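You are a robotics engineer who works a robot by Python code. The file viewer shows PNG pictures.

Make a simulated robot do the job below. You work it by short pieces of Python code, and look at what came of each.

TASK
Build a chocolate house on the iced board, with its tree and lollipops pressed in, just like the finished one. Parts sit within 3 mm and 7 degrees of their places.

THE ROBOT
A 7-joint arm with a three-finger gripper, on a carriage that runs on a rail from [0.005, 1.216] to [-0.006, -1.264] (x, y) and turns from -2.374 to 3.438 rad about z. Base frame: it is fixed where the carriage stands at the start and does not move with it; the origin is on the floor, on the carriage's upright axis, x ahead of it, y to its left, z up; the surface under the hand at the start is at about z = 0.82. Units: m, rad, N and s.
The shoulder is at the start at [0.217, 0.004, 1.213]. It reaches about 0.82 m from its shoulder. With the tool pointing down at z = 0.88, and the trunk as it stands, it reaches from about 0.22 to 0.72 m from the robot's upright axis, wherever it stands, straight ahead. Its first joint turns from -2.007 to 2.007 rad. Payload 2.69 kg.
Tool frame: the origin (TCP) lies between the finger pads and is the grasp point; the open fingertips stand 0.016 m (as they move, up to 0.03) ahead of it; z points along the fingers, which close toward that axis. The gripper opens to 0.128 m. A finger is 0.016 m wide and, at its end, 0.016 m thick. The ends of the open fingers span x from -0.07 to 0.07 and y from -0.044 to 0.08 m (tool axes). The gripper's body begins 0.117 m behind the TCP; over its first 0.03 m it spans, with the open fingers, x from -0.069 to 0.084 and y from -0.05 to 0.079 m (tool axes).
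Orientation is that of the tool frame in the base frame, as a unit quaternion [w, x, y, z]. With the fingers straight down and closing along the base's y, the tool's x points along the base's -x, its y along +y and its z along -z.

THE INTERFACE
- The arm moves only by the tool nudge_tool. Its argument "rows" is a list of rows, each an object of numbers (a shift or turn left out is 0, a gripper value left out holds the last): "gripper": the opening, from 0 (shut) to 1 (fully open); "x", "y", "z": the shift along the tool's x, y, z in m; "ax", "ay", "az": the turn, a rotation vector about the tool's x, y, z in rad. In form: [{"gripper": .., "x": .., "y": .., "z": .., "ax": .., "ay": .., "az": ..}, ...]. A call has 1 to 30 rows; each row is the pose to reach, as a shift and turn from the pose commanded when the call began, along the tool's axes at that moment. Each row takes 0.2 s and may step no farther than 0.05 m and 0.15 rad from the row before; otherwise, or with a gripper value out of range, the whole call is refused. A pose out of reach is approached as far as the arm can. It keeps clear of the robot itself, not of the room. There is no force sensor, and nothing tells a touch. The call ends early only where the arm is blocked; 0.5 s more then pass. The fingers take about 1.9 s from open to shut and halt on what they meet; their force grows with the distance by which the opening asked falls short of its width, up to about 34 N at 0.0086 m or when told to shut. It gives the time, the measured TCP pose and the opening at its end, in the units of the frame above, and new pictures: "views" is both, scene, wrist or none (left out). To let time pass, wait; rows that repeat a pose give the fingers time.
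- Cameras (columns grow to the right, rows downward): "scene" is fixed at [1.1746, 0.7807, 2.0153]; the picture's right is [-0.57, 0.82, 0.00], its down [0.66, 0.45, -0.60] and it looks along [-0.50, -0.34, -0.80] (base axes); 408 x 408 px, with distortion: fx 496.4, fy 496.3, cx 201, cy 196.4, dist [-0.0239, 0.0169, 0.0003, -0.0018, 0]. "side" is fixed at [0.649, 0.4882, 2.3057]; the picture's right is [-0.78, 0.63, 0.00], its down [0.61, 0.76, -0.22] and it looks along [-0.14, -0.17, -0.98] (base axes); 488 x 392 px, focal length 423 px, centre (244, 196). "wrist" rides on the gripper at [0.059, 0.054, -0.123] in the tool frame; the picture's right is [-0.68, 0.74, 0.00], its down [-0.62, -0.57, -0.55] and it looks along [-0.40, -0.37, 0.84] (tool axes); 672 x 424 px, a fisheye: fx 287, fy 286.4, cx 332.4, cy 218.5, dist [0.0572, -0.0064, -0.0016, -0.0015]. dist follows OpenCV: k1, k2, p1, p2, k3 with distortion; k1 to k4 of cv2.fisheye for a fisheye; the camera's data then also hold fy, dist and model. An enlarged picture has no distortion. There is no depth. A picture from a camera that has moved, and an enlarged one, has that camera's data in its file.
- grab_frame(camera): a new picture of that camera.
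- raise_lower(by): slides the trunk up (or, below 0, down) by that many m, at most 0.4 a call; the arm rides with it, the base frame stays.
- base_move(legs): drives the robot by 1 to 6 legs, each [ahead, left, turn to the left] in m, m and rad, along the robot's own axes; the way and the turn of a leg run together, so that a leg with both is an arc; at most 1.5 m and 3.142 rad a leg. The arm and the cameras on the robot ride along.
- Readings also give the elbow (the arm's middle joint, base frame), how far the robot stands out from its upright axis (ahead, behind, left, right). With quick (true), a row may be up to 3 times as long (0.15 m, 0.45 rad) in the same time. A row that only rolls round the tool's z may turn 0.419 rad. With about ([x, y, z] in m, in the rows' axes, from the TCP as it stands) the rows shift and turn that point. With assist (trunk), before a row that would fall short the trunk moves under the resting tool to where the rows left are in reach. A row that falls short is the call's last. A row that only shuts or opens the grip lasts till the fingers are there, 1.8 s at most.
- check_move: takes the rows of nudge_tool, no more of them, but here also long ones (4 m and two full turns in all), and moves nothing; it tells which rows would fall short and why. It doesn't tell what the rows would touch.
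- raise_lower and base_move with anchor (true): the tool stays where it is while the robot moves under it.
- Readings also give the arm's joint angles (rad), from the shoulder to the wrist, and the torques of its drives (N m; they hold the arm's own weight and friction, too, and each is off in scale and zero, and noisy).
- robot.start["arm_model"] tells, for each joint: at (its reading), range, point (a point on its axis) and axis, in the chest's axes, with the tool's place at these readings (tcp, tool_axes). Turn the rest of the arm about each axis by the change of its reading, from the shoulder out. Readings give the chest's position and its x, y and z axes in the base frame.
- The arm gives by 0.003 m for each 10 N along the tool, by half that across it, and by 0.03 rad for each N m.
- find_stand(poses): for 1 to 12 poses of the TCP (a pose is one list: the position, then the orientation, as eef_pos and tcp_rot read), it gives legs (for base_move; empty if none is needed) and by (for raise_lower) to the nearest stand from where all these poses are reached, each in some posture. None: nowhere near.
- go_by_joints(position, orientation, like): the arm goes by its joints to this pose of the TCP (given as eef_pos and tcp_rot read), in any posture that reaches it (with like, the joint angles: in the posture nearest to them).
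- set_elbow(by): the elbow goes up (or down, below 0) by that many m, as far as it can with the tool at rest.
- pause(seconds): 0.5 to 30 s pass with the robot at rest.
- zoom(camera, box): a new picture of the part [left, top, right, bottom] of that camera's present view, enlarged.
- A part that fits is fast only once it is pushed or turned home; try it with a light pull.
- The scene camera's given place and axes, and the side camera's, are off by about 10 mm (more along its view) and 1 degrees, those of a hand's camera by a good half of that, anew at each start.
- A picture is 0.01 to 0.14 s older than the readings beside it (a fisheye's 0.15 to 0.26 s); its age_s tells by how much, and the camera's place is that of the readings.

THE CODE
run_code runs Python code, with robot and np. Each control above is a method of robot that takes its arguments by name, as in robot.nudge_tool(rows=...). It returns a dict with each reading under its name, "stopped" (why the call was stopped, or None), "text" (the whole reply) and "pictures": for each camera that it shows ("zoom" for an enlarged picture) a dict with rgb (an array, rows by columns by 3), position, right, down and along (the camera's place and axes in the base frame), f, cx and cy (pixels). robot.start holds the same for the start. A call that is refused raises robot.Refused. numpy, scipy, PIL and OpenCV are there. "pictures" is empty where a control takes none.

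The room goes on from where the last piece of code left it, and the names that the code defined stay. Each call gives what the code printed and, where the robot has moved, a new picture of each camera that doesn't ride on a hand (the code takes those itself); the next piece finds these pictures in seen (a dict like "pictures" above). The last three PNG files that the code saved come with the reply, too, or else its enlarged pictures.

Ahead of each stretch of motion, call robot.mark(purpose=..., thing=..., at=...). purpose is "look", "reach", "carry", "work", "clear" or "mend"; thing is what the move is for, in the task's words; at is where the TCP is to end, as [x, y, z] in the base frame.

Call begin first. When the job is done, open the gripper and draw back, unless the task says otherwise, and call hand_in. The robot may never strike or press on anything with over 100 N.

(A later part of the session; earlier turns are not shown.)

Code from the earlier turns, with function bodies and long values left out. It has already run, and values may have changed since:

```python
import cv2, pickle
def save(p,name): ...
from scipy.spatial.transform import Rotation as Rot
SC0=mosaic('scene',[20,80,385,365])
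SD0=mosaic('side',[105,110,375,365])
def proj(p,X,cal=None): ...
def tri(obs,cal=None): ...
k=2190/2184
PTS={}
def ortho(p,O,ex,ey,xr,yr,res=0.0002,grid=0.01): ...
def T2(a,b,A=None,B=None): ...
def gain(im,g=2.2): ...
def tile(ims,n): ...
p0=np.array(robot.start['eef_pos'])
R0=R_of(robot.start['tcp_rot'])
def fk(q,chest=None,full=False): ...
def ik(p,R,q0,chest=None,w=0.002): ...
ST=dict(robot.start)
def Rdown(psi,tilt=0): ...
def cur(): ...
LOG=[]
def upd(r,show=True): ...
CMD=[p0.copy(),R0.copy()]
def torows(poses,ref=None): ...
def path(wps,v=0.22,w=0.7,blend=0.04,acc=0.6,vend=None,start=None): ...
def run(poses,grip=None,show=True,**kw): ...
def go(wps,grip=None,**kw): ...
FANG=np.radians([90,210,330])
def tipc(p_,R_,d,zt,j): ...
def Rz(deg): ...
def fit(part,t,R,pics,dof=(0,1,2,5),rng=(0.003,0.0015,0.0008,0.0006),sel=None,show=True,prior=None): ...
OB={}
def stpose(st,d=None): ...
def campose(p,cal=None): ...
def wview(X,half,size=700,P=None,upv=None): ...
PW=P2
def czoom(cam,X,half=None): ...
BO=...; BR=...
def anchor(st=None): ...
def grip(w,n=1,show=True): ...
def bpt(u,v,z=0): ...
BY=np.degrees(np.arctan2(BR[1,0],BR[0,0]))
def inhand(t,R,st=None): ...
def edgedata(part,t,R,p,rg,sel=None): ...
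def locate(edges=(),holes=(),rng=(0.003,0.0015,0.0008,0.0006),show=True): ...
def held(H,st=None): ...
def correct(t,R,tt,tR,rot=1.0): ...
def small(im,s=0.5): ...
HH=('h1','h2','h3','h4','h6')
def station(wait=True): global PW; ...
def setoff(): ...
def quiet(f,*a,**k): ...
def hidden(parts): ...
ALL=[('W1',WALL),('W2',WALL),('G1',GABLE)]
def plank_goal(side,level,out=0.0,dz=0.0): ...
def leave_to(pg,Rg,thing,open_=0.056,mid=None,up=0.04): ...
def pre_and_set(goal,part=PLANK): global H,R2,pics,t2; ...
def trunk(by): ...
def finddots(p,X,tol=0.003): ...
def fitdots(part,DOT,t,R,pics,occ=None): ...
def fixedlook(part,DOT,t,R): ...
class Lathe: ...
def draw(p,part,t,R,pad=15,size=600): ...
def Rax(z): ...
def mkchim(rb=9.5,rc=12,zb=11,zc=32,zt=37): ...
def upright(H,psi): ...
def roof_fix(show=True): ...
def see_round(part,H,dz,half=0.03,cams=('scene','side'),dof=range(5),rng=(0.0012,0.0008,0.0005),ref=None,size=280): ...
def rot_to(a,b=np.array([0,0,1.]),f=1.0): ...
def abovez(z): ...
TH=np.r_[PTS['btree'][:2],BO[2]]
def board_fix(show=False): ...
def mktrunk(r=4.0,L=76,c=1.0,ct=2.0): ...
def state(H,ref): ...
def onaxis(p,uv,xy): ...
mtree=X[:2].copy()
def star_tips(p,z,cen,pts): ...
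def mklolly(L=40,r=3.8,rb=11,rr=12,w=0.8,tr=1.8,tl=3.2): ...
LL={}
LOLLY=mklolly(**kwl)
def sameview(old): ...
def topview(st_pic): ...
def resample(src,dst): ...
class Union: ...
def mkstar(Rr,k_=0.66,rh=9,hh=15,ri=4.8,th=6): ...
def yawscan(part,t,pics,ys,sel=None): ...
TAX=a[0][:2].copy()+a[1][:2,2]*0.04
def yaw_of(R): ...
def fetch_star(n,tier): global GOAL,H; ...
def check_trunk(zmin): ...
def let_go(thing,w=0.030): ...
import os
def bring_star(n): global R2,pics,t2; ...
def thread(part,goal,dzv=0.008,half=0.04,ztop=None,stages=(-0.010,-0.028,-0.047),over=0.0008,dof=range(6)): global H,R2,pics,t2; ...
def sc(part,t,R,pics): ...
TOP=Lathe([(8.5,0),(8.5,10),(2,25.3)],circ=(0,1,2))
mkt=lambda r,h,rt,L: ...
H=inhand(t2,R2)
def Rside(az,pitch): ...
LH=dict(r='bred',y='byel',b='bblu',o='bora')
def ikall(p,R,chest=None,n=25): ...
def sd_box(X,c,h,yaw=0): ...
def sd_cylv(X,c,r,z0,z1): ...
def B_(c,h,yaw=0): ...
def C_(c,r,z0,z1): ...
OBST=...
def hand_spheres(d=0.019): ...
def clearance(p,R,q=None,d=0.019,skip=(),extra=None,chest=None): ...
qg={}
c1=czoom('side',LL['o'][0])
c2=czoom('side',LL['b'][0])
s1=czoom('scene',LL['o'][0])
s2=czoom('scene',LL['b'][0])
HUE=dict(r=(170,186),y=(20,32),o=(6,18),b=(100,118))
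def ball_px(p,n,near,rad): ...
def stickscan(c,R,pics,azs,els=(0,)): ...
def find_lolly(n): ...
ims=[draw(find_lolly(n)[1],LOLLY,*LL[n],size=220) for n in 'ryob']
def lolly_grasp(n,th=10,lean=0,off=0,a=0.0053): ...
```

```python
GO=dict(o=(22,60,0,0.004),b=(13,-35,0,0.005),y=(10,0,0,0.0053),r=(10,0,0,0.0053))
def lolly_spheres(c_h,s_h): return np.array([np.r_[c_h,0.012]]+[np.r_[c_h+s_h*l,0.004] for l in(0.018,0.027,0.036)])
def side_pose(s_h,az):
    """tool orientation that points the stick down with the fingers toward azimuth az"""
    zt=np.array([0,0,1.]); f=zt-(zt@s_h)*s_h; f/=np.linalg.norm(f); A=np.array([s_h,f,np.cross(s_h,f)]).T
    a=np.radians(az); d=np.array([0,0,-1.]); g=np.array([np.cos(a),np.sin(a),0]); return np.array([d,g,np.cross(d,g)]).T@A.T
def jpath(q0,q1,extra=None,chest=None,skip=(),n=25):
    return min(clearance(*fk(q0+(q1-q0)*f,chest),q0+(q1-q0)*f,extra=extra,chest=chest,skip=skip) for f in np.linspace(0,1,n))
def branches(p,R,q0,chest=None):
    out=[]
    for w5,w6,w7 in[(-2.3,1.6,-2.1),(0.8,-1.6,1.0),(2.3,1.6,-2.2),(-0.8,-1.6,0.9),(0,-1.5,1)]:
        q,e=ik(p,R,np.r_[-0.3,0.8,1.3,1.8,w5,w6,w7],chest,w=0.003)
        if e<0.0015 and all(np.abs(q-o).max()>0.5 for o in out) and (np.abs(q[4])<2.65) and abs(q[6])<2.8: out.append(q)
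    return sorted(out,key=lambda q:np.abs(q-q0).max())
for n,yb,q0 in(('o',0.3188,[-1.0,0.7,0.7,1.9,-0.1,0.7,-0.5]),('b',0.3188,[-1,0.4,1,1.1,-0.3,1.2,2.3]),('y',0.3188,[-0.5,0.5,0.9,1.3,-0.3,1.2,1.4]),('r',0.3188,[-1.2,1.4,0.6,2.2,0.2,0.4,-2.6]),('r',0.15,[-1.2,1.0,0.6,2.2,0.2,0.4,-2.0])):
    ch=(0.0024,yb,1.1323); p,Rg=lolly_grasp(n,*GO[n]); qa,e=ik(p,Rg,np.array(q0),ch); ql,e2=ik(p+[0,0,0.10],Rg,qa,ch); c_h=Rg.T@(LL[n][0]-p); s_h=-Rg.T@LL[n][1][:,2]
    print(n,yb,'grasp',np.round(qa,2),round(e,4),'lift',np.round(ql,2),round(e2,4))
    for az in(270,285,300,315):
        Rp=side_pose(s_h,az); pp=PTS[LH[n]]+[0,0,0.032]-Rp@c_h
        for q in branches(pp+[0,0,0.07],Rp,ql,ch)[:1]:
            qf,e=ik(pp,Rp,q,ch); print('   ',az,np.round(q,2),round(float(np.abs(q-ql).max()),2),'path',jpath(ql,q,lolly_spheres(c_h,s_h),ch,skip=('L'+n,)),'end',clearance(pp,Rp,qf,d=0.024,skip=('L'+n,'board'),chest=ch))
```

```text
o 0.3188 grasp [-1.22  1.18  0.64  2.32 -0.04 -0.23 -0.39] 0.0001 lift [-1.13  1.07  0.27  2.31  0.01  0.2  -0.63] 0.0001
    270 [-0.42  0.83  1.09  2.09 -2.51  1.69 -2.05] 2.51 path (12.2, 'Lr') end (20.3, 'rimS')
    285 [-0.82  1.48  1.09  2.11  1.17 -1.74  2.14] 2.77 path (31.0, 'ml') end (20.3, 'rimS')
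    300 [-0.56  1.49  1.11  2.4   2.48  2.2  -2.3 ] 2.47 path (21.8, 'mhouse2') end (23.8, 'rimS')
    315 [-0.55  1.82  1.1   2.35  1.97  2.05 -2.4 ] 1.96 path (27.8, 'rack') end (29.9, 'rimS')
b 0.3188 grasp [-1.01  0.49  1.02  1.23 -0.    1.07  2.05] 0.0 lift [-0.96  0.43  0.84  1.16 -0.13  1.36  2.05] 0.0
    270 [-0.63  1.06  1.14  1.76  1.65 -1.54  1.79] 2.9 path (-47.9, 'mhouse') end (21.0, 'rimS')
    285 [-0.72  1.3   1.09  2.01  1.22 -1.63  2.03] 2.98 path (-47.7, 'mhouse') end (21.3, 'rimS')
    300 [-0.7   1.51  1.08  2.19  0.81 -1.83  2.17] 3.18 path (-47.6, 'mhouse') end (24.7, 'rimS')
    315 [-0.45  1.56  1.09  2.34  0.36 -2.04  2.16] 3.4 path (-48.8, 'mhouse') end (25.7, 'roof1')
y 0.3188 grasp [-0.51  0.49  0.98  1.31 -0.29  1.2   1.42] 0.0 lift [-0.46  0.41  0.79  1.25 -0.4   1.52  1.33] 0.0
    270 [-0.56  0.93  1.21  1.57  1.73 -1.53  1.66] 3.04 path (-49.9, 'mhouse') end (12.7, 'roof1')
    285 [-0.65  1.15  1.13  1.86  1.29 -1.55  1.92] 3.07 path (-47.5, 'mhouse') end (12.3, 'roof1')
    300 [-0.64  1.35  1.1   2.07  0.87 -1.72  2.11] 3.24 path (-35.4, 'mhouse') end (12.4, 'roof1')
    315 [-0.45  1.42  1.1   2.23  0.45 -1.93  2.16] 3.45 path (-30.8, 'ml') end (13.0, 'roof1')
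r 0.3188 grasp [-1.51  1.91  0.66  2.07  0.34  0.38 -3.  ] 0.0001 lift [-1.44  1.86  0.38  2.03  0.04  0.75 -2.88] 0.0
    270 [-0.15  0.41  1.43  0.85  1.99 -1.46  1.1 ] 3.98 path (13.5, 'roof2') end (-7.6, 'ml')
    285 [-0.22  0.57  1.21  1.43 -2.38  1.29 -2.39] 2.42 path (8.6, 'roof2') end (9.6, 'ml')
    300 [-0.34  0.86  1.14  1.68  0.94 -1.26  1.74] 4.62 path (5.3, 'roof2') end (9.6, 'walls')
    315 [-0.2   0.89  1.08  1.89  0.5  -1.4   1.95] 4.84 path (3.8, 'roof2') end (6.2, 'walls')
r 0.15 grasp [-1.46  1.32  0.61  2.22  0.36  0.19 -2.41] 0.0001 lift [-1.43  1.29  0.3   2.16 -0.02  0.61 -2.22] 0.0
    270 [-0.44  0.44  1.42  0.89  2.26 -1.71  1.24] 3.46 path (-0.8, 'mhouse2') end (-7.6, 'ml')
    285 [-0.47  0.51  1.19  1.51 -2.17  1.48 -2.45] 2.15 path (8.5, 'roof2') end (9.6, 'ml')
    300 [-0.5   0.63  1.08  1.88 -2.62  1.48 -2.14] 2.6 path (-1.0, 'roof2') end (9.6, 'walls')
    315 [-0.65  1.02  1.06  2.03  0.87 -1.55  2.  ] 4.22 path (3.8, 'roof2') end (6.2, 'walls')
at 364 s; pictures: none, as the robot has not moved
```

```python
def swing(Ra,Rb,wind=None):
    """orientation path: tool z along a great circle, roll spread evenly; wind = wished sign/size of the roll in degrees"""
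    S=rot_to(Ra[:,2],Rb[:,2]); tw=np.degrees(Rot.from_matrix((S@Ra).T@Rb).as_rotvec()[2])
    if wind is not None: tw+=360*np.round((wind-tw)/360)
    sv=Rot.from_matrix(S).as_rotvec()
    return (lambda fs,ft:Rot.from_rotvec(sv*fs).as_matrix()@Ra@Rz(tw*ft)),tw
def to_side(p,Rg,pp,Rp,zt=0.96,wind=-180):
    f,tw=swing(Rg,Rp,wind); a=p-Rg[:,2]*0.025; a2=np.r_[a[:2],zt-0.02]; b=np.r_[pp[:2]-Rp[:2,2]*0.01,max(zt-0.025,pp[2]+0.04)]
    W=[(a,Rg),(a2,f(0,0.04))]
    for s in np.linspace(0,1,11)[1:]:
        W.append((a2+(b-a2)*s+[0,0,0.03*np.sin(np.pi*s)],f(np.clip((s-0.25)/0.75,0,1),0.04+0.96*s)))
    return W+[(pp,Rp)],tw
def simulate(poses,q,chest=None,extra=None,skip=(),d=0.019):
    worst=(999,''); Qs=[]; em=0
    for P_ in poses:
        q,e=ik(P_[0],P_[1],q,chest,w=0.001); Qs.append(q); em=max(em,e); c=clearance(P_[0],P_[1],q,d=d,extra=extra,chest=chest,skip=skip); worst=min(worst,c)
    Qs=np.array(Qs); return dict(err=round(em,4),clear=worst,lo=np.round(Qs.min(0),2),hi=np.round(Qs.max(0),2),step=round(float(np.abs(np.diff(Qs,axis=0)).max()),2),n=len(poses)),q
for n,yb,az,q0 in(('o',0.3188,268,[-1.0,0.7,0.5,1.9,-0.1,0.7,-0.5]),('b',0.3188,272,[-1,0.4,1,1.1,-0.3,1.2,2.3]),('y',0.3188,275,[-0.5,0.5,0.9,1.3,-0.3,1.2,1.4]),('r',0.3188,292,[-1.2,1.4,0.4,2.2,0.2,0.7,-2.6]),('r',0.2,292,[-1.2,1.0,0.4,2.2,0.2,0.7,-2.0])):
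    ch=(0.0024,yb,1.0323); p,Rg=lolly_grasp(n,*GO[n]); qa,e=ik(p,Rg,np.array(q0),ch); c_h=Rg.T@(LL[n][0]-p); s_h=-Rg.T@LL[n][1][:,2]
    Rp=side_pose(s_h,az); pp=PTS[LH[n]]+[0,0,0.048]-Rp@c_h; W,tw=to_side(p,Rg,pp,Rp)
    r,q=simulate(path(W,start=(p,Rg),blend=0.02)[2:],qa,ch,lolly_spheres(c_h,s_h),skip=('L'+n,)); print(n,yb,'grasp',np.round(qa,2),'twist %.0f'%tw,'\n  ',r,'\n   end',np.round(q,2))
small(PW['rgb'],0.15)
```

```text
o 0.3188 grasp [-1.04  0.95  0.24  2.36 -0.05  0.17 -0.54] twist -163 
   {'err': np.float64(0.0), 'clear': (8.0, 'board'), 'lo': array([-0.99,  0.7 , -0.21,  2.15, -2.4 ,  0.58, -2.18]), 'hi': array([-0.37,  0.9 ,  0.93,  2.37, -0.04,  1.64, -0.78]), 'step': 0.24, 'n': 26} 
   end [-0.37  0.75  0.93  2.15 -2.4   1.64 -2.12]
b 0.3188 grasp [-0.95  0.41  0.83  1.17 -0.13  1.35  2.06] twist -291 
   {'err': np.float64(0.0), 'clear': (8.1, 'board'), 'lo': array([-0.84, -0.03,  0.29,  1.03, -2.22,  1.39, -2.19]), 'hi': array([ 0.14,  0.3 ,  0.92,  2.22, -0.2 ,  1.65,  1.81]), 'step': 0.17, 'n': 40} 
   end [ 0.14 -0.02  0.92  2.17 -2.22  1.65 -2.12]
y 0.3188 grasp [-0.46  0.41  0.79  1.25 -0.4   1.52  1.33] twist -277 
   {'err': np.float64(0.0), 'clear': (8.0, 'board'), 'lo': array([-0.34, -0.17,  0.48,  1.06, -2.2 ,  1.39, -2.28]), 'hi': array([ 0.23,  0.26,  0.96,  2.07, -0.55,  1.88,  1.01]), 'step': 0.16, 'n': 38} 
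   end [ 0.23 -0.16  0.96  2.02 -2.2   1.65 -2.22]
r 0.3188 grasp [-1.14  1.57  0.25  2.25  0.1   0.65 -2.92] twist -90 
   {'err': np.float64(0.0587), 'clear': (8.1, 'board'), 'lo': array([-1.95, -0.17, -0.07,  1.23, -2.44,  0.72, -3.  ]), 'hi': array([ 0.3 ,  2.3 ,  0.98,  2.16, -0.17,  1.37, -2.21]), 'step': 2.45, 'n': 18} 
   end [ 0.3  -0.1   0.98  1.79 -2.44  1.37 -2.29]
r 0.2 grasp [-1.14  1.12  0.18  2.36  0.06  0.53 -2.38] twist -90 
   {'err': np.float64(0.0), 'clear': (8.1, 'board'), 'lo': array([-1.07,  0.62, -0.05,  1.7 , -2.42,  0.76, -3.  ]), 'hi': array([-0.5 ,  1.09,  1.01,  2.19, -0.13,  1.33, -2.29]), 'step': 0.32, 'n': 18} 
   end [-0.53  0.74  1.01  1.7  -2.42  1.33 -2.34]
at 364 s; pictures: a.png
```

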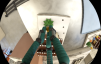

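```python
robot.mark(purpose='clear',thing='top of the tree',at=[float(CMD[0][0]),float(CMD[0][1]),0.99]); grip(0.029,show=False)
pg,Rg=lolly_grasp('b',*GO['b']); ph=pg-0.03*Rg[:,2]
robot.mark(purpose='reach',thing='blue lollipop',at=[float(x) for x in pg])
f,tw=swing(CMD[1],Rg); a0=np.r_[CMD[0][:2],0.99]; a1=ph+[0,0,0.115]
go([(a0,CMD[1]),((a0+a1)/2,f(0.3,0.5)),(a1,Rg)],blend=0.02,show=False)
trunk(-0.1)
go([(ph,Rg)],v=0.08,show=False)
def at_lolly(n):
    station(); quiet(locate,[],HH); c,R=LL[n]; Wa=wview(c-R[:,2]*0.012,0.04,600)
    pp_=[czoom('scene',c),czoom('side',c)]; locate([(LOLLY,c,R,Wa)],HH)
    save(tile([draw(p,LOLLY,c,R,size=250,pad=30) for p in [Wa]+pp_],3),'a.png'); return [Wa]+pp_
pics=at_lolly('b')
tp=[czoom('scene',TH+[0,0,0.05]),czoom('side',TH+[0,0,0.05])]
A=quiet(fit,TOP,np.r_[TAX,BO[2]+0.0625],np.eye(3),tp,dof=(0,1,2),rng=(0.001,0.0006)); B=quiet(fit,TOP,np.r_[mtree,BO[2]+0.063],np.eye(3),[SC0,SD0],dof=(0,1,2),rng=(0.001,0.0006)); print('top ours',BR.T@(A[0]-TH)*1e3,'model',(B[0]-np.r_[mtree,BO[2]])*1e3)
save(tile([draw(tp[0],TOP,*A,size=250,pad=40),draw(SC0,TOP,*B,size=250,pad=40)],2),'b.png')
```

```text
t=371.2 p [0.5232 0.7341 0.9073] psi -24.53 z [-0.1085  0.1971 -0.9744] open 0.0288 stop None 
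   q [-1.098, 0.593, 0.853, 0.927, -0.26, 1.639, 1.962] tq [-0.1, 1.45, -20.01, -5.26, 0.39, 0.09, 0.02]
[0.0017, 0.3179, 1.031] [-0.649, 0.341]
locate d [-1.422   1.2413  0.647   0.0643 -0.255  -0.961 ] med 0.04 n [125] 4 
   true [0.5219 0.735  0.8917] psi -24.35 true-cmd [-1.4612  2.5979  1.7457] [ 0.2236 -0.4016 -5.719 ]
top ours [-0.2496 -0.0173 61.9406] model [-0.0346  0.0144 62.0122]
at 373 s; pictures: scene, side, a.png, b.png
```

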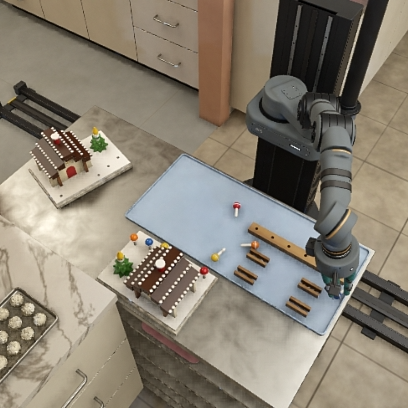

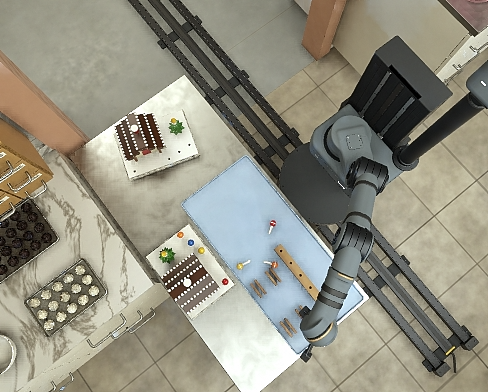

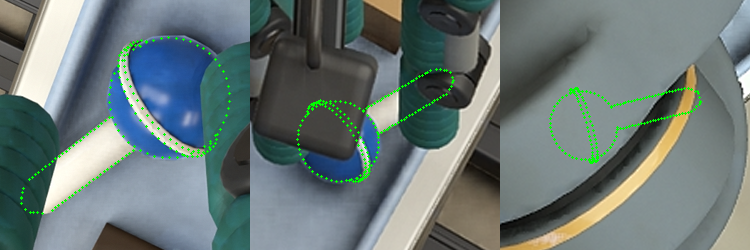

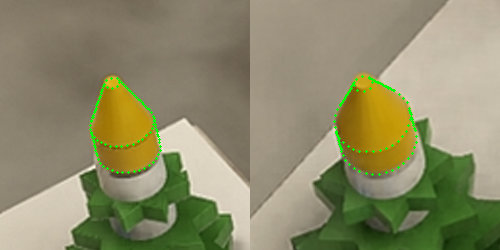

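```python
os.remove('b.png')
def take_lolly(n):
    global H
    pg,Rg=lolly_grasp(n,*GO[n]); c,R=LL[n]
    anchor(); go([(pg-0.018*Rg[:,2],Rg),(pg-0.001*Rg[:,2],Rg)],v=0.05,blend=0.004,show=False)
    station(); Wa=wview(c-R[:,2]*0.005,0.03,500); p_,R_=quiet(locate,[(LOLLY,c,R,Wa)],HH); e=Rg.T@(pg-p_); print('left to go (tool axes)',e*1e3)
    if np.linalg.norm(e[:2])>0.0015 or abs(e[2])>0.0007: run([(CMD[0]+Rg@e,CMD[1])],show=False)
    grip(0.013)
    station(); quiet(locate,[],HH); pics=[wview(c-R[:,2]*0.005,0.03,500),czoom('scene',c),czoom('side',c)]
    c2,R2=fit(LOLLY,c,R,pics[:2],dof=range(6),rng=(0.002,0.001,0.0006)); H=inhand(c2,R2); print('ball in hand',H[0]*1e3,'stick',-H[1][:,2]); anchor()
    save(tile([draw(p,LOLLY,c2,R2,size=250,pad=30) for p in pics],3),'a.png')
take_lolly('b')
```

```text
left to go (tool axes) [0.7889 0.3622 1.1463]
t=375.4 p [0.5217 0.7381 0.8608] psi -23.89 z [-0.1092  0.1921 -0.9753] open 0.0239 stop None 
   q [-1.159, 0.663, 0.92, 0.99, -0.192, 1.482, 1.977] tq [0.32, 1.11, -20.93, -5.5, 0.29, 0.12, 0.03]
fit t [0.519  0.7428 0.8381] yaw 93.81 up [ 0.9103 -0.4134 -0.0229] med 0.20 n [91, 81]
ball in hand [ 0.0422  0.5773 23.8069] stick [-0.0117 -0.9872  0.1592]
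at 377 s; pictures: scene, side, a.png
```

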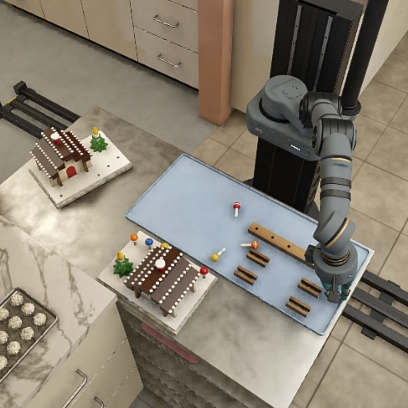

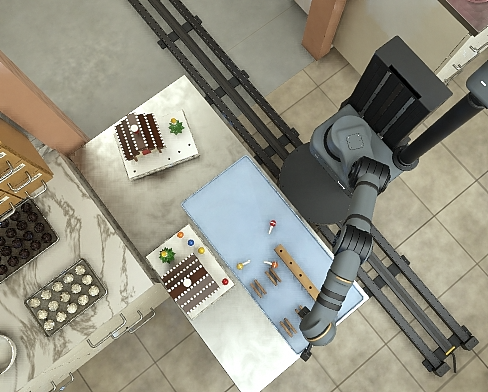

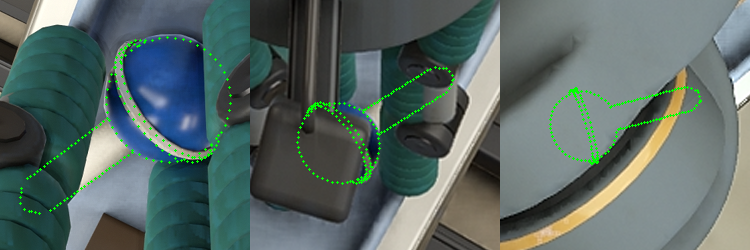

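```python
c2,R2=held(H); Wz=wview(c2,0.028,700); tp_,tR_=stpose(PW['st']); d=ST['opening']/2+0.008
im=Wz['rgb'].copy(); im=gain(im,1.4).copy()
FIN=Lathe([(4.4,0),(7.7,3.3),(7.7,25)],circ=(1,))
for j in range(3):
    t_=tipc(tp_,tR_,d+0.0003,0.0301,j); R_=tR_@np.diag([1,-1,-1]); v=FIN.visible(R_.T@(campose(Wz)[1]-t_))
    for u in proj(Wz,FIN.S[v]@R_.T+t_): cv2.circle(im,(int(u[0]),int(u[1])),1,(255,255,0),-1)
A=quiet(fit,LOLLY,c2,R2,[Wz],dof=(0,1,3,4,5),rng=(0.0015,0.001,0.0006)); print(inhand(*A)[0]*1e3,-inhand(*A)[1][:,2])
v=LOLLY.visible(A[1].T@(campose(Wz)[1]-A[0]))
for u in proj(Wz,LOLLY.S[v]@A[1].T+A[0]): cv2.circle(im,(int(u[0]),int(u[1])),1,(0,255,0),-1)
save(im,'a.png'); print([ (r['clock'],r['opening']) for r in LOG[-4:]])
```

```text
[ 0.3582  0.5715 23.8508] [-0.0031 -0.9938  0.1111]
[(374.2, 0.0288), (374.7, 0.0288), (375.4, 0.0239), (376.2, 0.0239)]
at 377 s; pictures: a.png
```

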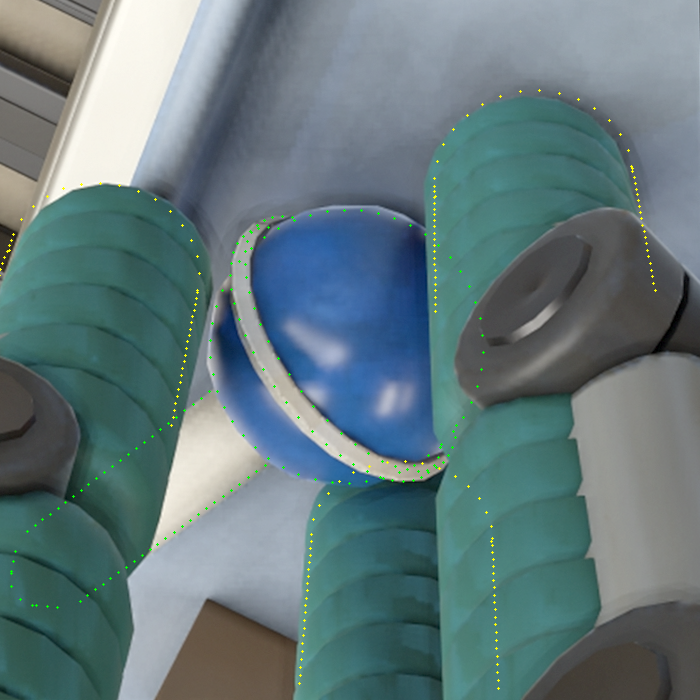

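```python
H=inhand(*A); H=(H[0]*[0.5,0.7,1],Rax(-np.array([-0.007,-0.99,0.135])))
def plan_side(n,az,gap=0.008,zt=0.96,wind=-180):
    Rp=side_pose(-H[1][:,2],az); hole_=np.r_[PTS[LH[n]][:2],BO[2]]; pp=hole_+[0,0,0.04+gap]-Rp@H[0]
    W,tw=to_side(CMD[0],CMD[1],pp,Rp,zt,wind); return W,pp,Rp,hole_
def precheck(W,n):
    P_=path(W,blend=0.02); r,q=simulate(P_[2:],np.array(ST['joint angles']),None,lolly_spheres(H[0],-H[1][:,2]),skip=('L'+n,)); print(r)
    k_=int(np.ceil(len(P_)/28)); tx=robot.check_move(rows=torows(P_[k_-1::k_]+[P_[-1]]))['text']; print(tx); return tx.startswith('every row') and r['clear'][0]>3
W,pp,Rp,hole_=plan_side('b',272,gap=0.012)
ok=precheck(W,'b')
robot.mark(purpose='carry',thing='blue lollipop',at=[float(x) for x in pp-[0,0,0.02]])
go(W[:1],v=0.1,show=False); station(); c2,R2=held(H); Wz=wview(c2,0.028,400); A=quiet(fit,LOLLY,c2,R2,[Wz],dof=(0,1,3,4,5),rng=(0.0015,0.001,0.0006)); print(inhand(*A)[0]*1e3,-inhand(*A)[1][:,2],ST['opening'])
save(draw(Wz,LOLLY,*A,size=300),'a.png')
```

```text
{'err': np.float64(0.0), 'clear': (12.0, 'board'), 'lo': array([-1.01,  0.41,  0.33,  0.9 , -2.38,  1.33, -2.19]), 'hi': array([-0.15,  0.63,  0.96,  2.17, -0.25,  1.74,  1.73]), 'step': 0.18, 'n': 40}
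would fall short: row 13, 14, 15, 16, 17, 18, 19, 20, 21, 22 (row 13: joint 7 at its end (1 is at the shoulder); short by 0.009 m and 1.449 rad; another posture of the arm reaches the last pose; with assist the robot looks for a place from which the rows are in reach)
[ 0.3418  0.601  23.8355] [-0.0147 -0.9937  0.1111] 0.0239
at 379 s; pictures: scene, side, a.png
```

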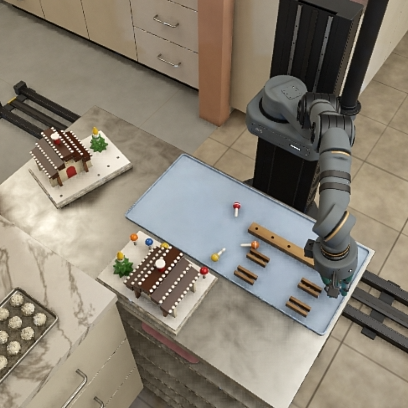

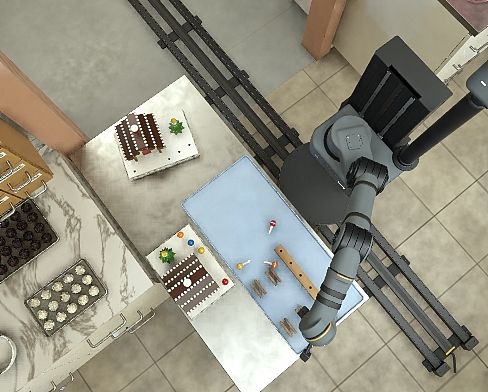

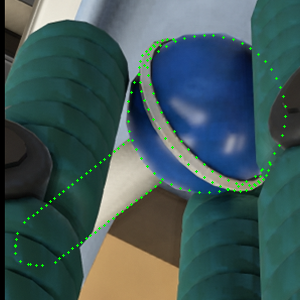

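```python
def unwrap(rows):
    prev=np.zeros(3); out=[]
    for r in rows:
        a=np.array([r['ax'],r['ay'],r['az']]); n=np.linalg.norm(a)
        if n>1e-6: b=a/n*(n-2*np.pi); a=b if np.linalg.norm(b-prev)<np.linalg.norm(a-prev) else a
        prev=a; out.append({**r,'ax':float(a[0]),'ay':float(a[1]),'az':float(a[2])})
    return out
def precheck(W,n=None,extra=True,d=0.019):
    P_=path(W,blend=0.02); r,q=simulate(P_[2:],np.array(ST['joint angles']),None,lolly_spheres(H[0],-H[1][:,2]) if extra else None,skip=('L'+n,'P'+n) if n else (),d=d); print(r)
    k_=int(np.ceil(len(P_)/28)); tx=robot.check_move(rows=unwrap(torows(P_[k_-1::k_]+[P_[-1]])))['text']; print(tx); return tx.startswith('every row') and r['clear'][0]>3
def run(poses,grip=None,show=True,**kw):
    poses=[(a[0],a[1],(a[2] if len(a)>2 else None)) for a in poses]
    if grip is not None: poses[0]=(poses[0][0],poses[0][1],grip)
    while poses:
        n=min(30,len(poses)); ang=[Rot.from_matrix(CMD[1].T@a[1]).magnitude() for a in poses[:n]]
        big=[i for i,x in enumerate(ang) if x>2.95]
        if big: n=big[0]
        ch,poses=poses[:n],poses[n:]
        r=robot.nudge_tool(rows=torows(ch),**kw); upd(r,show and not poses)
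        if r['stopped']:
            print('STOPPED',r['text']); CMD[:]=cur(); return r
        CMD[:]=[ch[-1][0].copy(),ch[-1][1].copy()]
    return r
H=(H[0],Rax(-np.array([-0.01,-0.993,0.118])))
def plan_side(n,az,gap=0.012,zt=0.96,wind=-180,first=False):
    Rp=side_pose(-H[1][:,2],az); hole_=np.r_[PTS[LH[n]][:2],BO[2]]; pp=hole_+[0,0,0.04+gap]-Rp@H[0]
    W,tw=to_side(CMD[0],CMD[1],pp,Rp,zt,wind); return (W if first else W[1:]),pp,Rp,hole_
W,pp,Rp,hole_=plan_side('b',272)
if precheck(W,'b'):
    go(W,blend=0.02); station(); small(PW['rgb'],0.7)
```

```text
{'err': np.float64(0.0), 'clear': (12.0, 'board'), 'lo': array([-0.99,  0.4 ,  0.34,  0.94, -2.39,  1.34, -2.19]), 'hi': array([-0.15,  0.63,  0.98,  2.17, -0.25,  1.73,  1.63]), 'step': 0.17, 'n': 40}
every row is in reach
t=387.9 p [ 0.5195 -0.0155  0.8988] psi -92.64 z [ 0.03   -0.9928 -0.1156] open 0.0233 stop None 
   q [-0.141, 0.377, 0.979, 2.119, -2.377, 1.737, -2.136] tq [0.31, 1.36, -17.08, -1.68, -0.12, 1.94, 0.09]
at 388 s; pictures: scene, side, a.png
```

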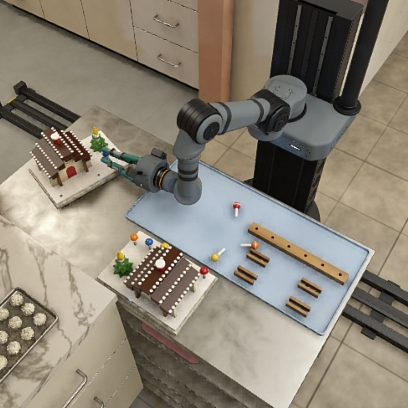

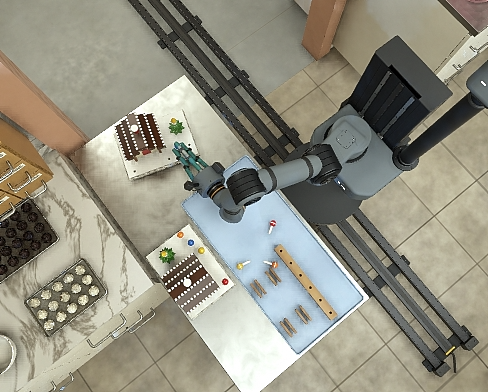

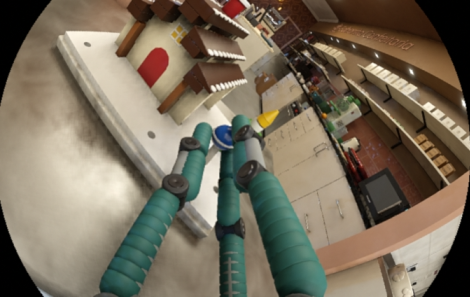

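```python
BUILT=[(pt,*OB[n]) for n,pt in ALL]
def side_fix(show=False):
    station(); Wb=wview(BO+[0,0.03,0.05],0.10,900); Wt=wview(np.r_[TAX,BO[2]+0.07],0.03,300)
    ed=[(pt,t,R,Wb,hidden([o for o in BUILT if o[1] is not t])) for pt,t,R in (BUILT[0],BUILT[1],BUILT[3],BUILT[4],BUILT[6])]
    return (locate if show else lambda *a:quiet(locate,*a))(ed,[h for h in ('bred','byel','bblu','bora') if h not in FILLED])
FILLED=[]
def see_lolly(hole_,rng=(0.0015,0.001,0.0006),size=300,show=True):
    c,R=held(H); pics=[wview(c-R[:,2]*0.012,0.04,600),czoom('scene',c-R[:,2]*0.015),czoom('side',c-R[:,2]*0.015)]
    c2,R2=quiet(fit,LOLLY,c,R,pics,dof=range(6),rng=rng,sel=lambda S,p:(S@R.T+c)[:,2]>BO[2]+0.001)
    for nm,(a,B) in (('pred',(c,R)),('seen',(c2,R2))):
        if show: print(nm,'tip',np.round((a-B[:,2]*0.04-hole_)*1e3,2),'ball',np.round((a-hole_)*1e3,2),'axis',np.round(B[:,2],3))
    save(tile([draw(p,LOLLY,c2,R2,size=size,pad=35) for p in pics],3),'a.png'); return c2,R2,pics
side_fix(True); c2,R2,pics=see_lolly(hole_,size=380)
```

```text
locate d [-1.1765 -2.48   -0.6429  2.093  -4.3751 -0.1726] med 0.19 n [46, 44, 67, 135, 164] 3 
   true [ 0.5181 -0.0179  0.8991] psi -94.12 true-cmd [-3.0155 -2.2701  0.4963] [ 0.2869 -2.0283 -4.9355]
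pred tip [-3.05 -2.26 12.49] ball [-3.13 -2.27 52.49] axis [-0.002 -0.     1.   ]
seen tip [-2.57 -2.09 13.01] ball [-3.24 -1.48 53.  ] axis [-0.017  0.015  1.   ]
at 389 s; pictures: scene, side, a.png
```

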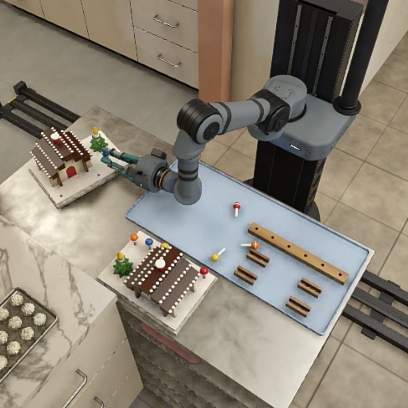

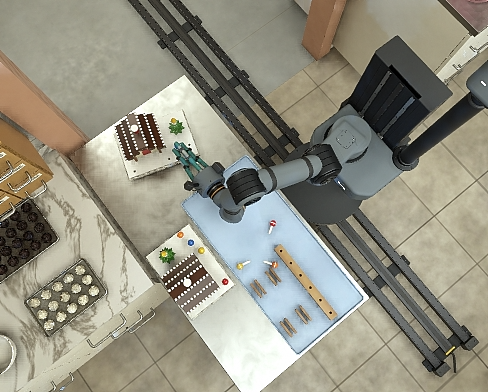

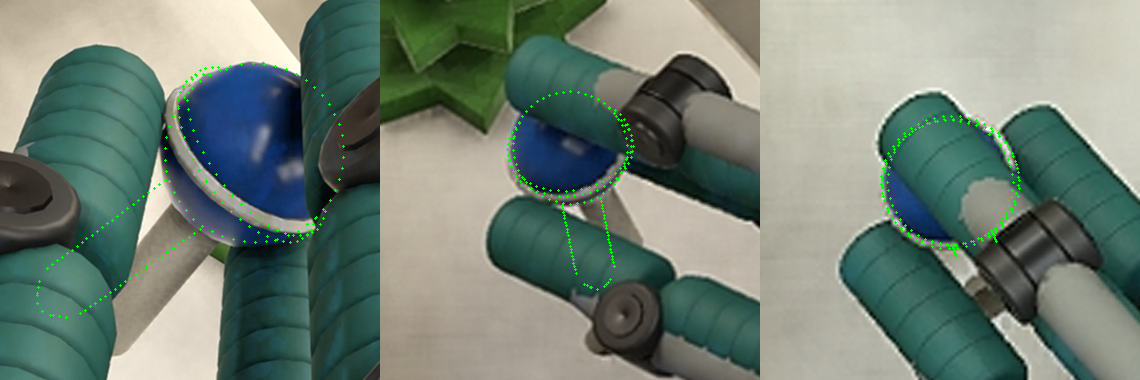

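```python
def dirscan(c,pics,span=32,step=3):
    best=[]
    for ax in np.arange(-span,span+1,step):
        for ay in np.arange(-span,span+1,step):
            R=Rax([np.tan(np.radians(ax)),np.tan(np.radians(ay)),1]); o=0
            for p in pics[:2]:
                d=edgedata(LOLLY,c,R,p,0.0012); _,X_,M,N,mpp,w=d; ee=((proj(p,X_)-M)*N).sum(1)*mpp*1e3; o+=(w*np.exp(-(ee/0.6)**2)).sum()
            best.append((o,ax,ay))
    best.sort(reverse=True); return best
b=dirscan(c2,pics); print(np.round(b[:5],1))
R=Rax([np.tan(np.radians(b[0][1])),np.tan(np.radians(b[0][2])),1]); c3,R3=quiet(fit,LOLLY,c2,R,pics,dof=range(6),rng=(0.0015,0.001,0.0006))
print('tip',np.round((c3-R3[:,2]*0.04-hole_)*1e3,2),'ball',np.round((c3-hole_)*1e3,2),'axis',np.round(R3[:,2],3),'in hand',inhand(c3,R3)[0]*1e3,-inhand(c3,R3)[1][:,2])
save(tile([draw(p,LOLLY,c3,R3,size=380,pad=35) for p in pics],3),'a.png'); print([(r['clock'],r['opening']) for r in LOG[-6:]])
```

```text
[[112.2  13.    4. ]
 [110.6  13.    1. ]
 [106.3  10.   -5. ]
 [105.8  10.   -2. ]
 [ 98.5  13.    7. ]]
tip [-11.39  -2.42  14.71] ball [-3.27 -0.95 53.85] axis [0.203 0.037 0.979] in hand [ 0.0939  1.59   22.3756] [-0.2157 -0.9655  0.1459]
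[(377.9, 0.0239), (378.7, 0.0239), (383.7, 0.0238), (387.9, 0.0233), (388.4, 0.0233), (388.9, 0.0233)]
at 389 s; pictures: a.png
```

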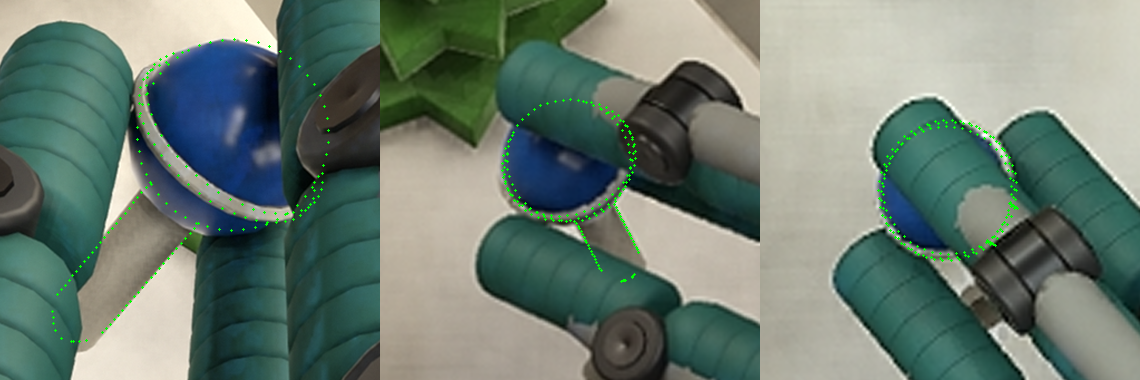

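```python
def multifit(c0,R0,pics,n=14,dc=0.0012,da=4):
    rs=np.random.RandomState(1); res=[]
    for i in range(n):
        c=c0+rs.randn(3)*dc*(i>0); R=Rot.from_rotvec(rs.randn(3)*np.radians(da)*(i>0)).as_matrix()@R0
        try: A=quiet(fit,LOLLY,c,R,pics,dof=range(6),rng=(0.0015,0.001,0.0006),sel=lambda S,p:(S@R.T+c)[:,2]>BO[2]+0.001)
        except Exception: continue
        res.append((sum(sc(LOLLY,*A,pics)),A))
    res.sort(key=lambda r:-r[0]); return res
def rep(c,R,s=''): print(s,'tip',np.round((c-R[:,2]*0.04-hole_)*1e3,2),'ball',np.round((c-hole_)*1e3,2),'axis',np.round(R[:,2],3),'in hand',np.round(inhand(c,R)[0]*1e3,1),np.round(-inhand(c,R)[1][:,2],3))
tp_,tR_=stpose(PW['st']); res=multifit(tp_+tR_@[0,0,0.025],R3,pics)
for s,A in res[:4]: rep(*A,round(s,1))
c3,R3=res[0][1]; save(tile([draw(p,LOLLY,c3,R3,size=380,pad=35) for p in pics],3),'a.png')
```

```text
95.1 tip [-11.78  -2.02  13.87] ball [-2.93 -1.38 52.87] axis [0.221 0.016 0.975] in hand [ 0.4  0.7 22.9] [-0.233 -0.964  0.125]
90.8 tip [-11.84  -1.9   13.68] ball [-2.89 -1.56 52.66] axis [0.224 0.009 0.975] in hand [ 0.4  0.5 23.1] [-0.236 -0.965  0.117]
84.8 tip [-11.73  -1.26  13.01] ball [-3.57 -2.86 52.14] axis [ 0.204 -0.04   0.978] in hand [-0.3  0.1 24.5] [-0.214 -0.974  0.07 ]
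83.9 tip [-11.75  -1.44  12.94] ball [-3.78 -2.99 52.1 ] axis [ 0.199 -0.039  0.979] in hand [-0.5  0.1 24.6] [-0.21  -0.975  0.071]
at 389 s; pictures: a.png
```

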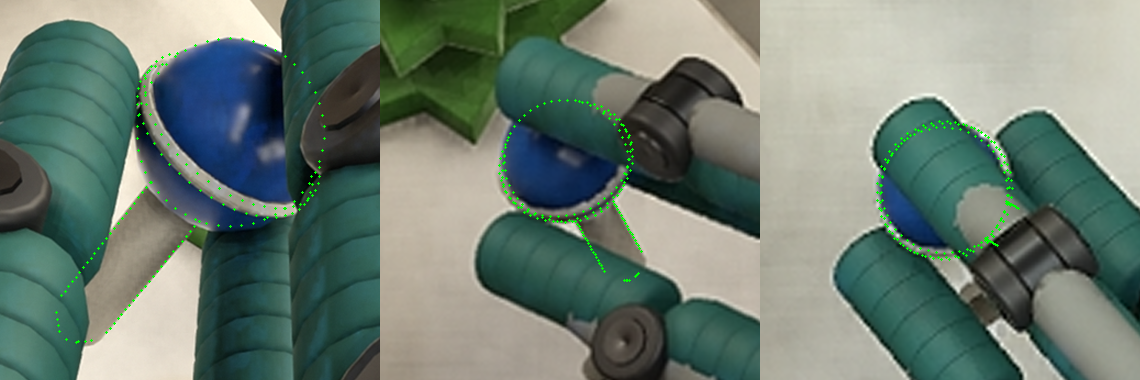

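```python
ax=(res[0][1][1][:,2]*2+res[2][1][1][:,2])/3; c3=(res[0][1][0]*2+res[2][1][0])/3; R3=Rax(ax); H=inhand(c3,R3)
def aim(c,R,z,f=1.0,dxy=(0,0)):
    """command that stands the lollipop upright with its tip z above the hole"""
    dR=rot_to(R[:,2],f=f); tip=c-R[:,2]*0.04
    return correct(tip,R,hole_+[dxy[0],dxy[1],z],dR@R)
a=aim(c3,R3,0.005); print(clearance(a[0],a[1],np.array(ST['joint angles']),skip=('Lb','board')))
go([a],v=0.04,w=0.35)
def remeasure(n=6,size=330):
    global H
    side_fix(); c,R=held(H); pics=[wview(c-R[:,2]*0.012,0.04,600),czoom('scene',c-R[:,2]*0.015),czoom('side',c-R[:,2]*0.015)]
    rep(c,R,'pred'); res=multifit(c,R,pics,n,0.0006,2)
    for s,A in res[:2]: rep(*A,round(s,1))
    c,R=res[0][1]; save(tile([draw(p,LOLLY,c,R,size=size,pad=35) for p in pics],3),'a.png'); print('open',ST['opening'],'tq',ST['joint torques']); return c,R,pics
c3,R3,pics=remeasure()
```

```text
(20.2, 'roof1')
t=390.0 p [ 0.5227 -0.0141  0.8924] psi -153.72 z [ 0.0578 -0.9936 -0.0973] open 0.0233 stop None 
   q [-0.147, 0.379, 1.018, 2.122, -2.424, 1.775, -1.897] tq [0.51, 0.99, -16.72, -1.46, -0.23, 2.16, 0.09]
pred tip [0.81 0.32 5.93] ball [ 0.9   0.5  45.93] axis [0.002 0.004 1.   ] in hand [ 0.2  0.5 23.4] [-0.227 -0.968  0.106]
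78.5 tip [1.   0.68 5.51] ball [ 0.28 -0.29 45.49] axis [-0.018 -0.024  1.   ] in hand [-0.5  0.3 24.2] [-0.206 -0.975  0.079]
78.3 tip [0.97 0.61 5.61] ball [ 0.33 -0.22 45.59] axis [-0.016 -0.021  1.   ] in hand [-0.5  0.4 24.1] [-0.208 -0.975  0.082]
open 0.0233 tq [0.37, 0.79, -17.25, -1.95, -0.13, 2.05, 0.08]
at 391 s; pictures: scene, side, a.png
```

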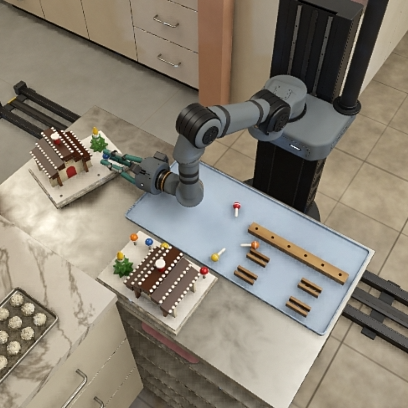

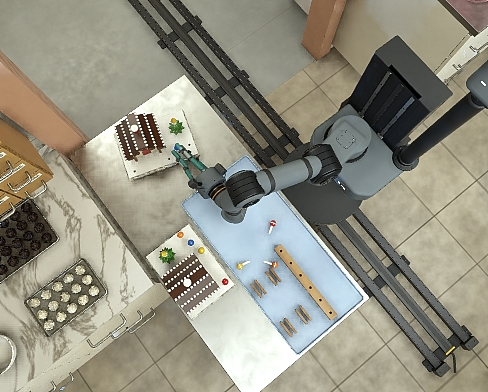

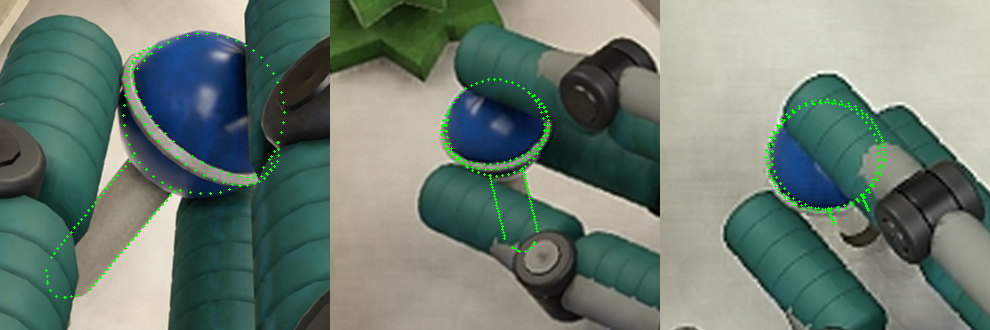

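```python
import inspect
print(ST.keys())
print(CMD, H, hole_)
save(small(seen['scene']['rgb']),'a.png') if False else None
```

```text
dict_keys(['stopped', 'text', 'clock', 'eef_pos', 'tcp_rot', 'opening', 'joint angles', 'joint torques', 'elbow', 'trunk travel left (down, up)', 'robot x, y, heading', 'stands out', 'chest position', 'chest axes', 'pictures', 'arm_model', "joints allow a turn about the tool's z of"])
[array([ 0.5239, -0.0137,  0.8914]), array([[ 0.9738, -0.2198,  0.059 ],
       [ 0.034 , -0.1156, -0.9927],
       [ 0.2251,  0.9687, -0.1051]])] (array([0.0002, 0.0005, 0.0234]), array([[ 0.9672,  0.1135,  0.2271],
       [-0.2115, -0.1347,  0.9681],
       [ 0.1405, -0.9844, -0.1063]])) [ 0.5221 -0.0393  0.8442]
at 391 s; pictures: none, as the robot has not moved
```

```python
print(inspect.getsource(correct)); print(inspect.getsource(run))
print(type(LOLLY), [np.ptp(np.array(x),axis=0) if hasattr(x,'shape') else None for x in LOLLY] if isinstance(LOLLY,(list,tuple)) and len(LOLLY)<6 else len(LOLLY))
robot.mark(purpose='carry',thing='blue lollipop',at=[float(x) for x in CMD[0]+[-0.0009,-0.0005,-0.0137]])
p0,R0=CMD[0].copy(),CMD[1].copy()
run([(p0+[-0.0008,-0.0005,-0.002],R0),(p0+[-0.0008,-0.0005,-0.0045],R0)],show=False)
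station(); c3,R3,pics=remeasure()
```

```text
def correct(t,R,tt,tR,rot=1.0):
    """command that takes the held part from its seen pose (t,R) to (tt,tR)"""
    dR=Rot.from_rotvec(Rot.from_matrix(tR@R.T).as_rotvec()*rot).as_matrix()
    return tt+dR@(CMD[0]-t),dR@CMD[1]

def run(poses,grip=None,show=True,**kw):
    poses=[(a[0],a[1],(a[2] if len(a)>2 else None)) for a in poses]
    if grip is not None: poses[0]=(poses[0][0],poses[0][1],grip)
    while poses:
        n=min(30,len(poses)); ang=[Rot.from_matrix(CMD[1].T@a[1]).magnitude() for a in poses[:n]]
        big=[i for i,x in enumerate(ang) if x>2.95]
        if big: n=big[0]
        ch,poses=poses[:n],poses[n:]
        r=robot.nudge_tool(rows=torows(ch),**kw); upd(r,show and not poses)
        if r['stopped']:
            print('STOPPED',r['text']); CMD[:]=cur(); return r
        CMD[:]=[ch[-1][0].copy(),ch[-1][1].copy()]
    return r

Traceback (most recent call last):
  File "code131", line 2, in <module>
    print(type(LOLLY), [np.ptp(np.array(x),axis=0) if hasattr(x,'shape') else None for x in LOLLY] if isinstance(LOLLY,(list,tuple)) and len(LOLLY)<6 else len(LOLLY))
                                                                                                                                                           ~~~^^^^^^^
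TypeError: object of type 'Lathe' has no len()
at 391 s; pictures: none, as the robot has not moved
```

```python
print({k:v for k,v in vars(LOLLY).items() if np.size(v)<60})
robot.mark(purpose='carry',thing='blue lollipop',at=[float(x) for x in CMD[0]+[-0.0009,-0.0005,-0.0137]])
p0,R0=CMD[0].copy(),CMD[1].copy()
run([(p0+[-0.0008,-0.0005,-0.002],R0),(p0+[-0.0008,-0.0005,-0.0045],R0)],show=False)
station(); c3,R3,pics=remeasure()
```

```text
{'P': array([[ 0.0018, -0.0396],
       [ 0.0038, -0.0364],
       [ 0.0038, -0.01  ]]), 'circ': [array([ 0.0018, -0.0396]), array([ 0.012 , -0.0008]), array([0.012 , 0.0008])], 'sph': array([0.0109, 0.    ])}
pred tip [-0.39 -0.36  2.36] ball [-0.25 -0.24 42.36] axis [0.004 0.003 1.   ] in hand [ 0.2  0.5 23.4] [-0.227 -0.968  0.106]
81.4 tip [0.09 1.46 1.4 ] ball [-0.73 -1.22 41.3 ] axis [-0.02  -0.067  0.998] in hand [-0.6 -0.3 24.5] [-0.201 -0.979  0.038]
80.1 tip [-0.11  0.32  1.84] ball [-0.93 -1.01 41.81] axis [-0.02  -0.033  0.999] in hand [-0.6  0.2 24.2] [-0.202 -0.977  0.072]
open 0.0233 tq [0.18, 0.94, -16.86, -2.19, -0.12, 2.05, 0.05]
at 392 s; pictures: scene, side, a.png
```

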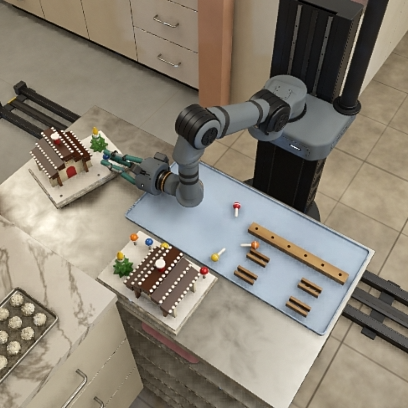

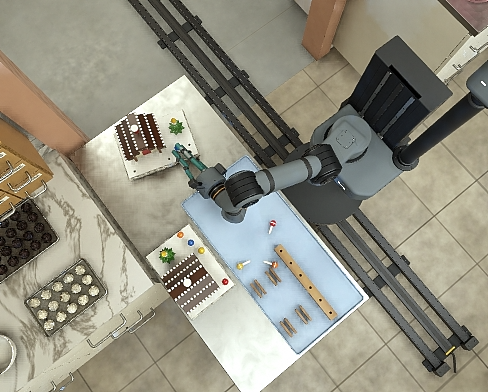

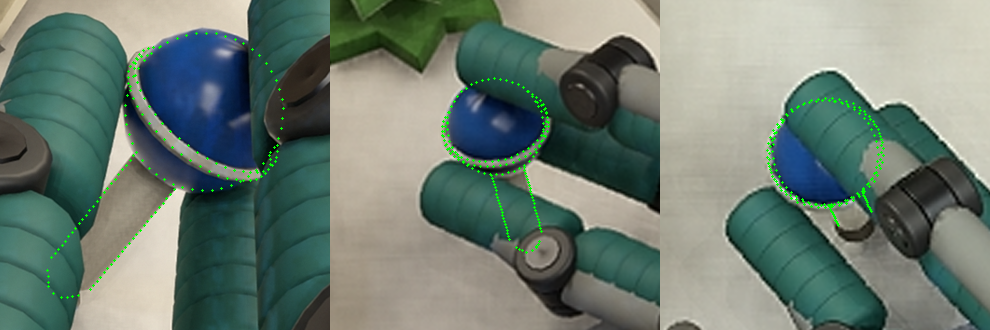

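```python
def tqm(n=4):
    T=[]
    for i in range(n):
        r=robot.grab_frame(camera='side')
        if 'joint torques' in r: T.append(r['joint torques'])
    return np.mean(T,0) if T else np.array(ST['joint torques'])
print(tqm())
robot.mark(purpose='work',thing='blue lollipop',at=[float(x) for x in CMD[0]+[0,0,-0.011]])
p0,R0=CMD[0].copy(),CMD[1].copy()
run([(p0+[0.0003,0.0002,-0.003],R0),(p0+[0.0005,0.0003,-0.006],R0),(p0+[0.0005,0.0003,-0.0085],R0)],show=False)
station(); c3,R3,pics=remeasure(); print(tqm())
```

```text
[  0.18   0.94 -16.86  -2.19  -0.12   2.05   0.05]
pred tip [ 0.13 -0.05 -6.5 ] ball [ 0.12  0.32 33.5 ] axis [-0.     0.009  1.   ] in hand [ 0.2  0.5 23.4] [-0.227 -0.968  0.106]
77.6 tip [ 0.6   2.22 -7.61] ball [-0.43 -0.75 32.27] axis [-0.026 -0.074  0.997] in hand [-0.7 -0.5 24.6] [-0.199 -0.98   0.024]
73.2 tip [ 0.39  1.81 -7.45] ball [-0.31 -0.72 32.47] axis [-0.017 -0.063  0.998] in hand [-0.5 -0.3 24.5] [-0.207 -0.978  0.035]
open 0.0233 tq [0.55, 0.55, -16.05, -1.66, -0.34, 0.94, 0.26]
[  0.55   0.55 -16.05  -1.66  -0.34   0.94   0.26]
at 394 s; pictures: scene, side, a.png
```

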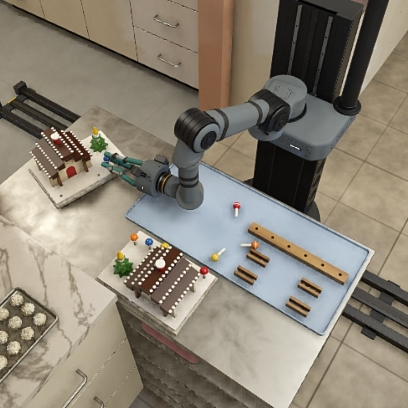

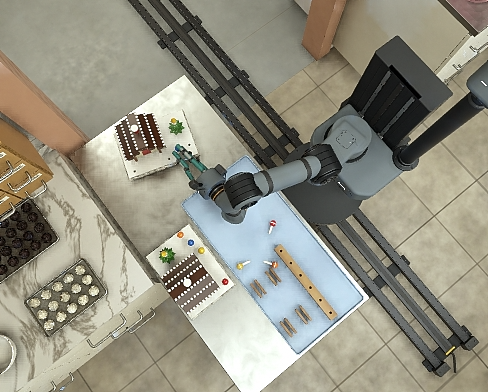

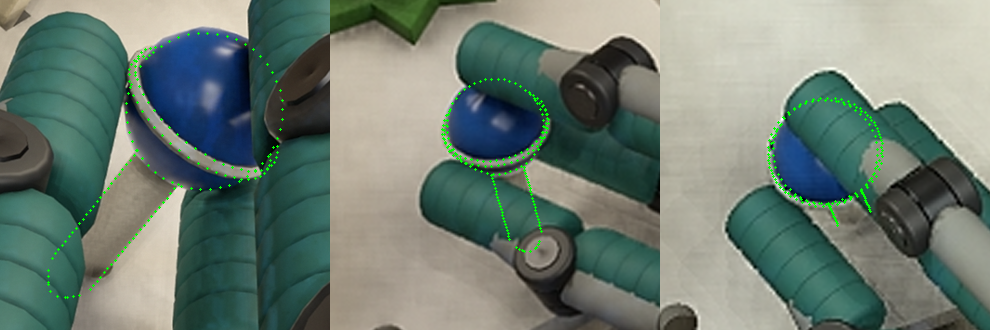

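```python
p0,R0=CMD[0].copy(),CMD[1].copy()
run([(p0+[0,0,-0.0012],R0),(p0+[0,0,-0.0025],R0)],show=False)
station(); c3,R3,pics=remeasure(); print(CMD[0], stpose(PW['st'])[0], ST['eef_pos'])
```

```text
pred tip [ 0.29 -0.02 -6.49] ball [ 0.14  0.41 33.51] axis [-0.004  0.011  1.   ] in hand [ 0.2  0.5 23.4] [-0.227 -0.968  0.106]
77.1 tip [ 0.33  1.64 -7.1 ] ball [-0.25 -0.37 32.85] axis [-0.014 -0.05   0.999] in hand [-0.4  0.  24.2] [-0.214 -0.976  0.046]
75.8 tip [ 0.26  0.53 -6.7 ] ball [-0.46 -0.2  33.28] axis [-0.018 -0.018  1.   ] in hand [-0.5  0.5 24. ] [-0.212 -0.974  0.079]
open 0.0233 tq [0.38, 1.06, -13.33, -1.04, -0.3, -0.44, 0.19]
[ 0.5236 -0.0139  0.8759] [ 0.5209 -0.0156  0.8795] [0.522, -0.014, 0.8797]
at 396 s; pictures: scene, side, a.png
```

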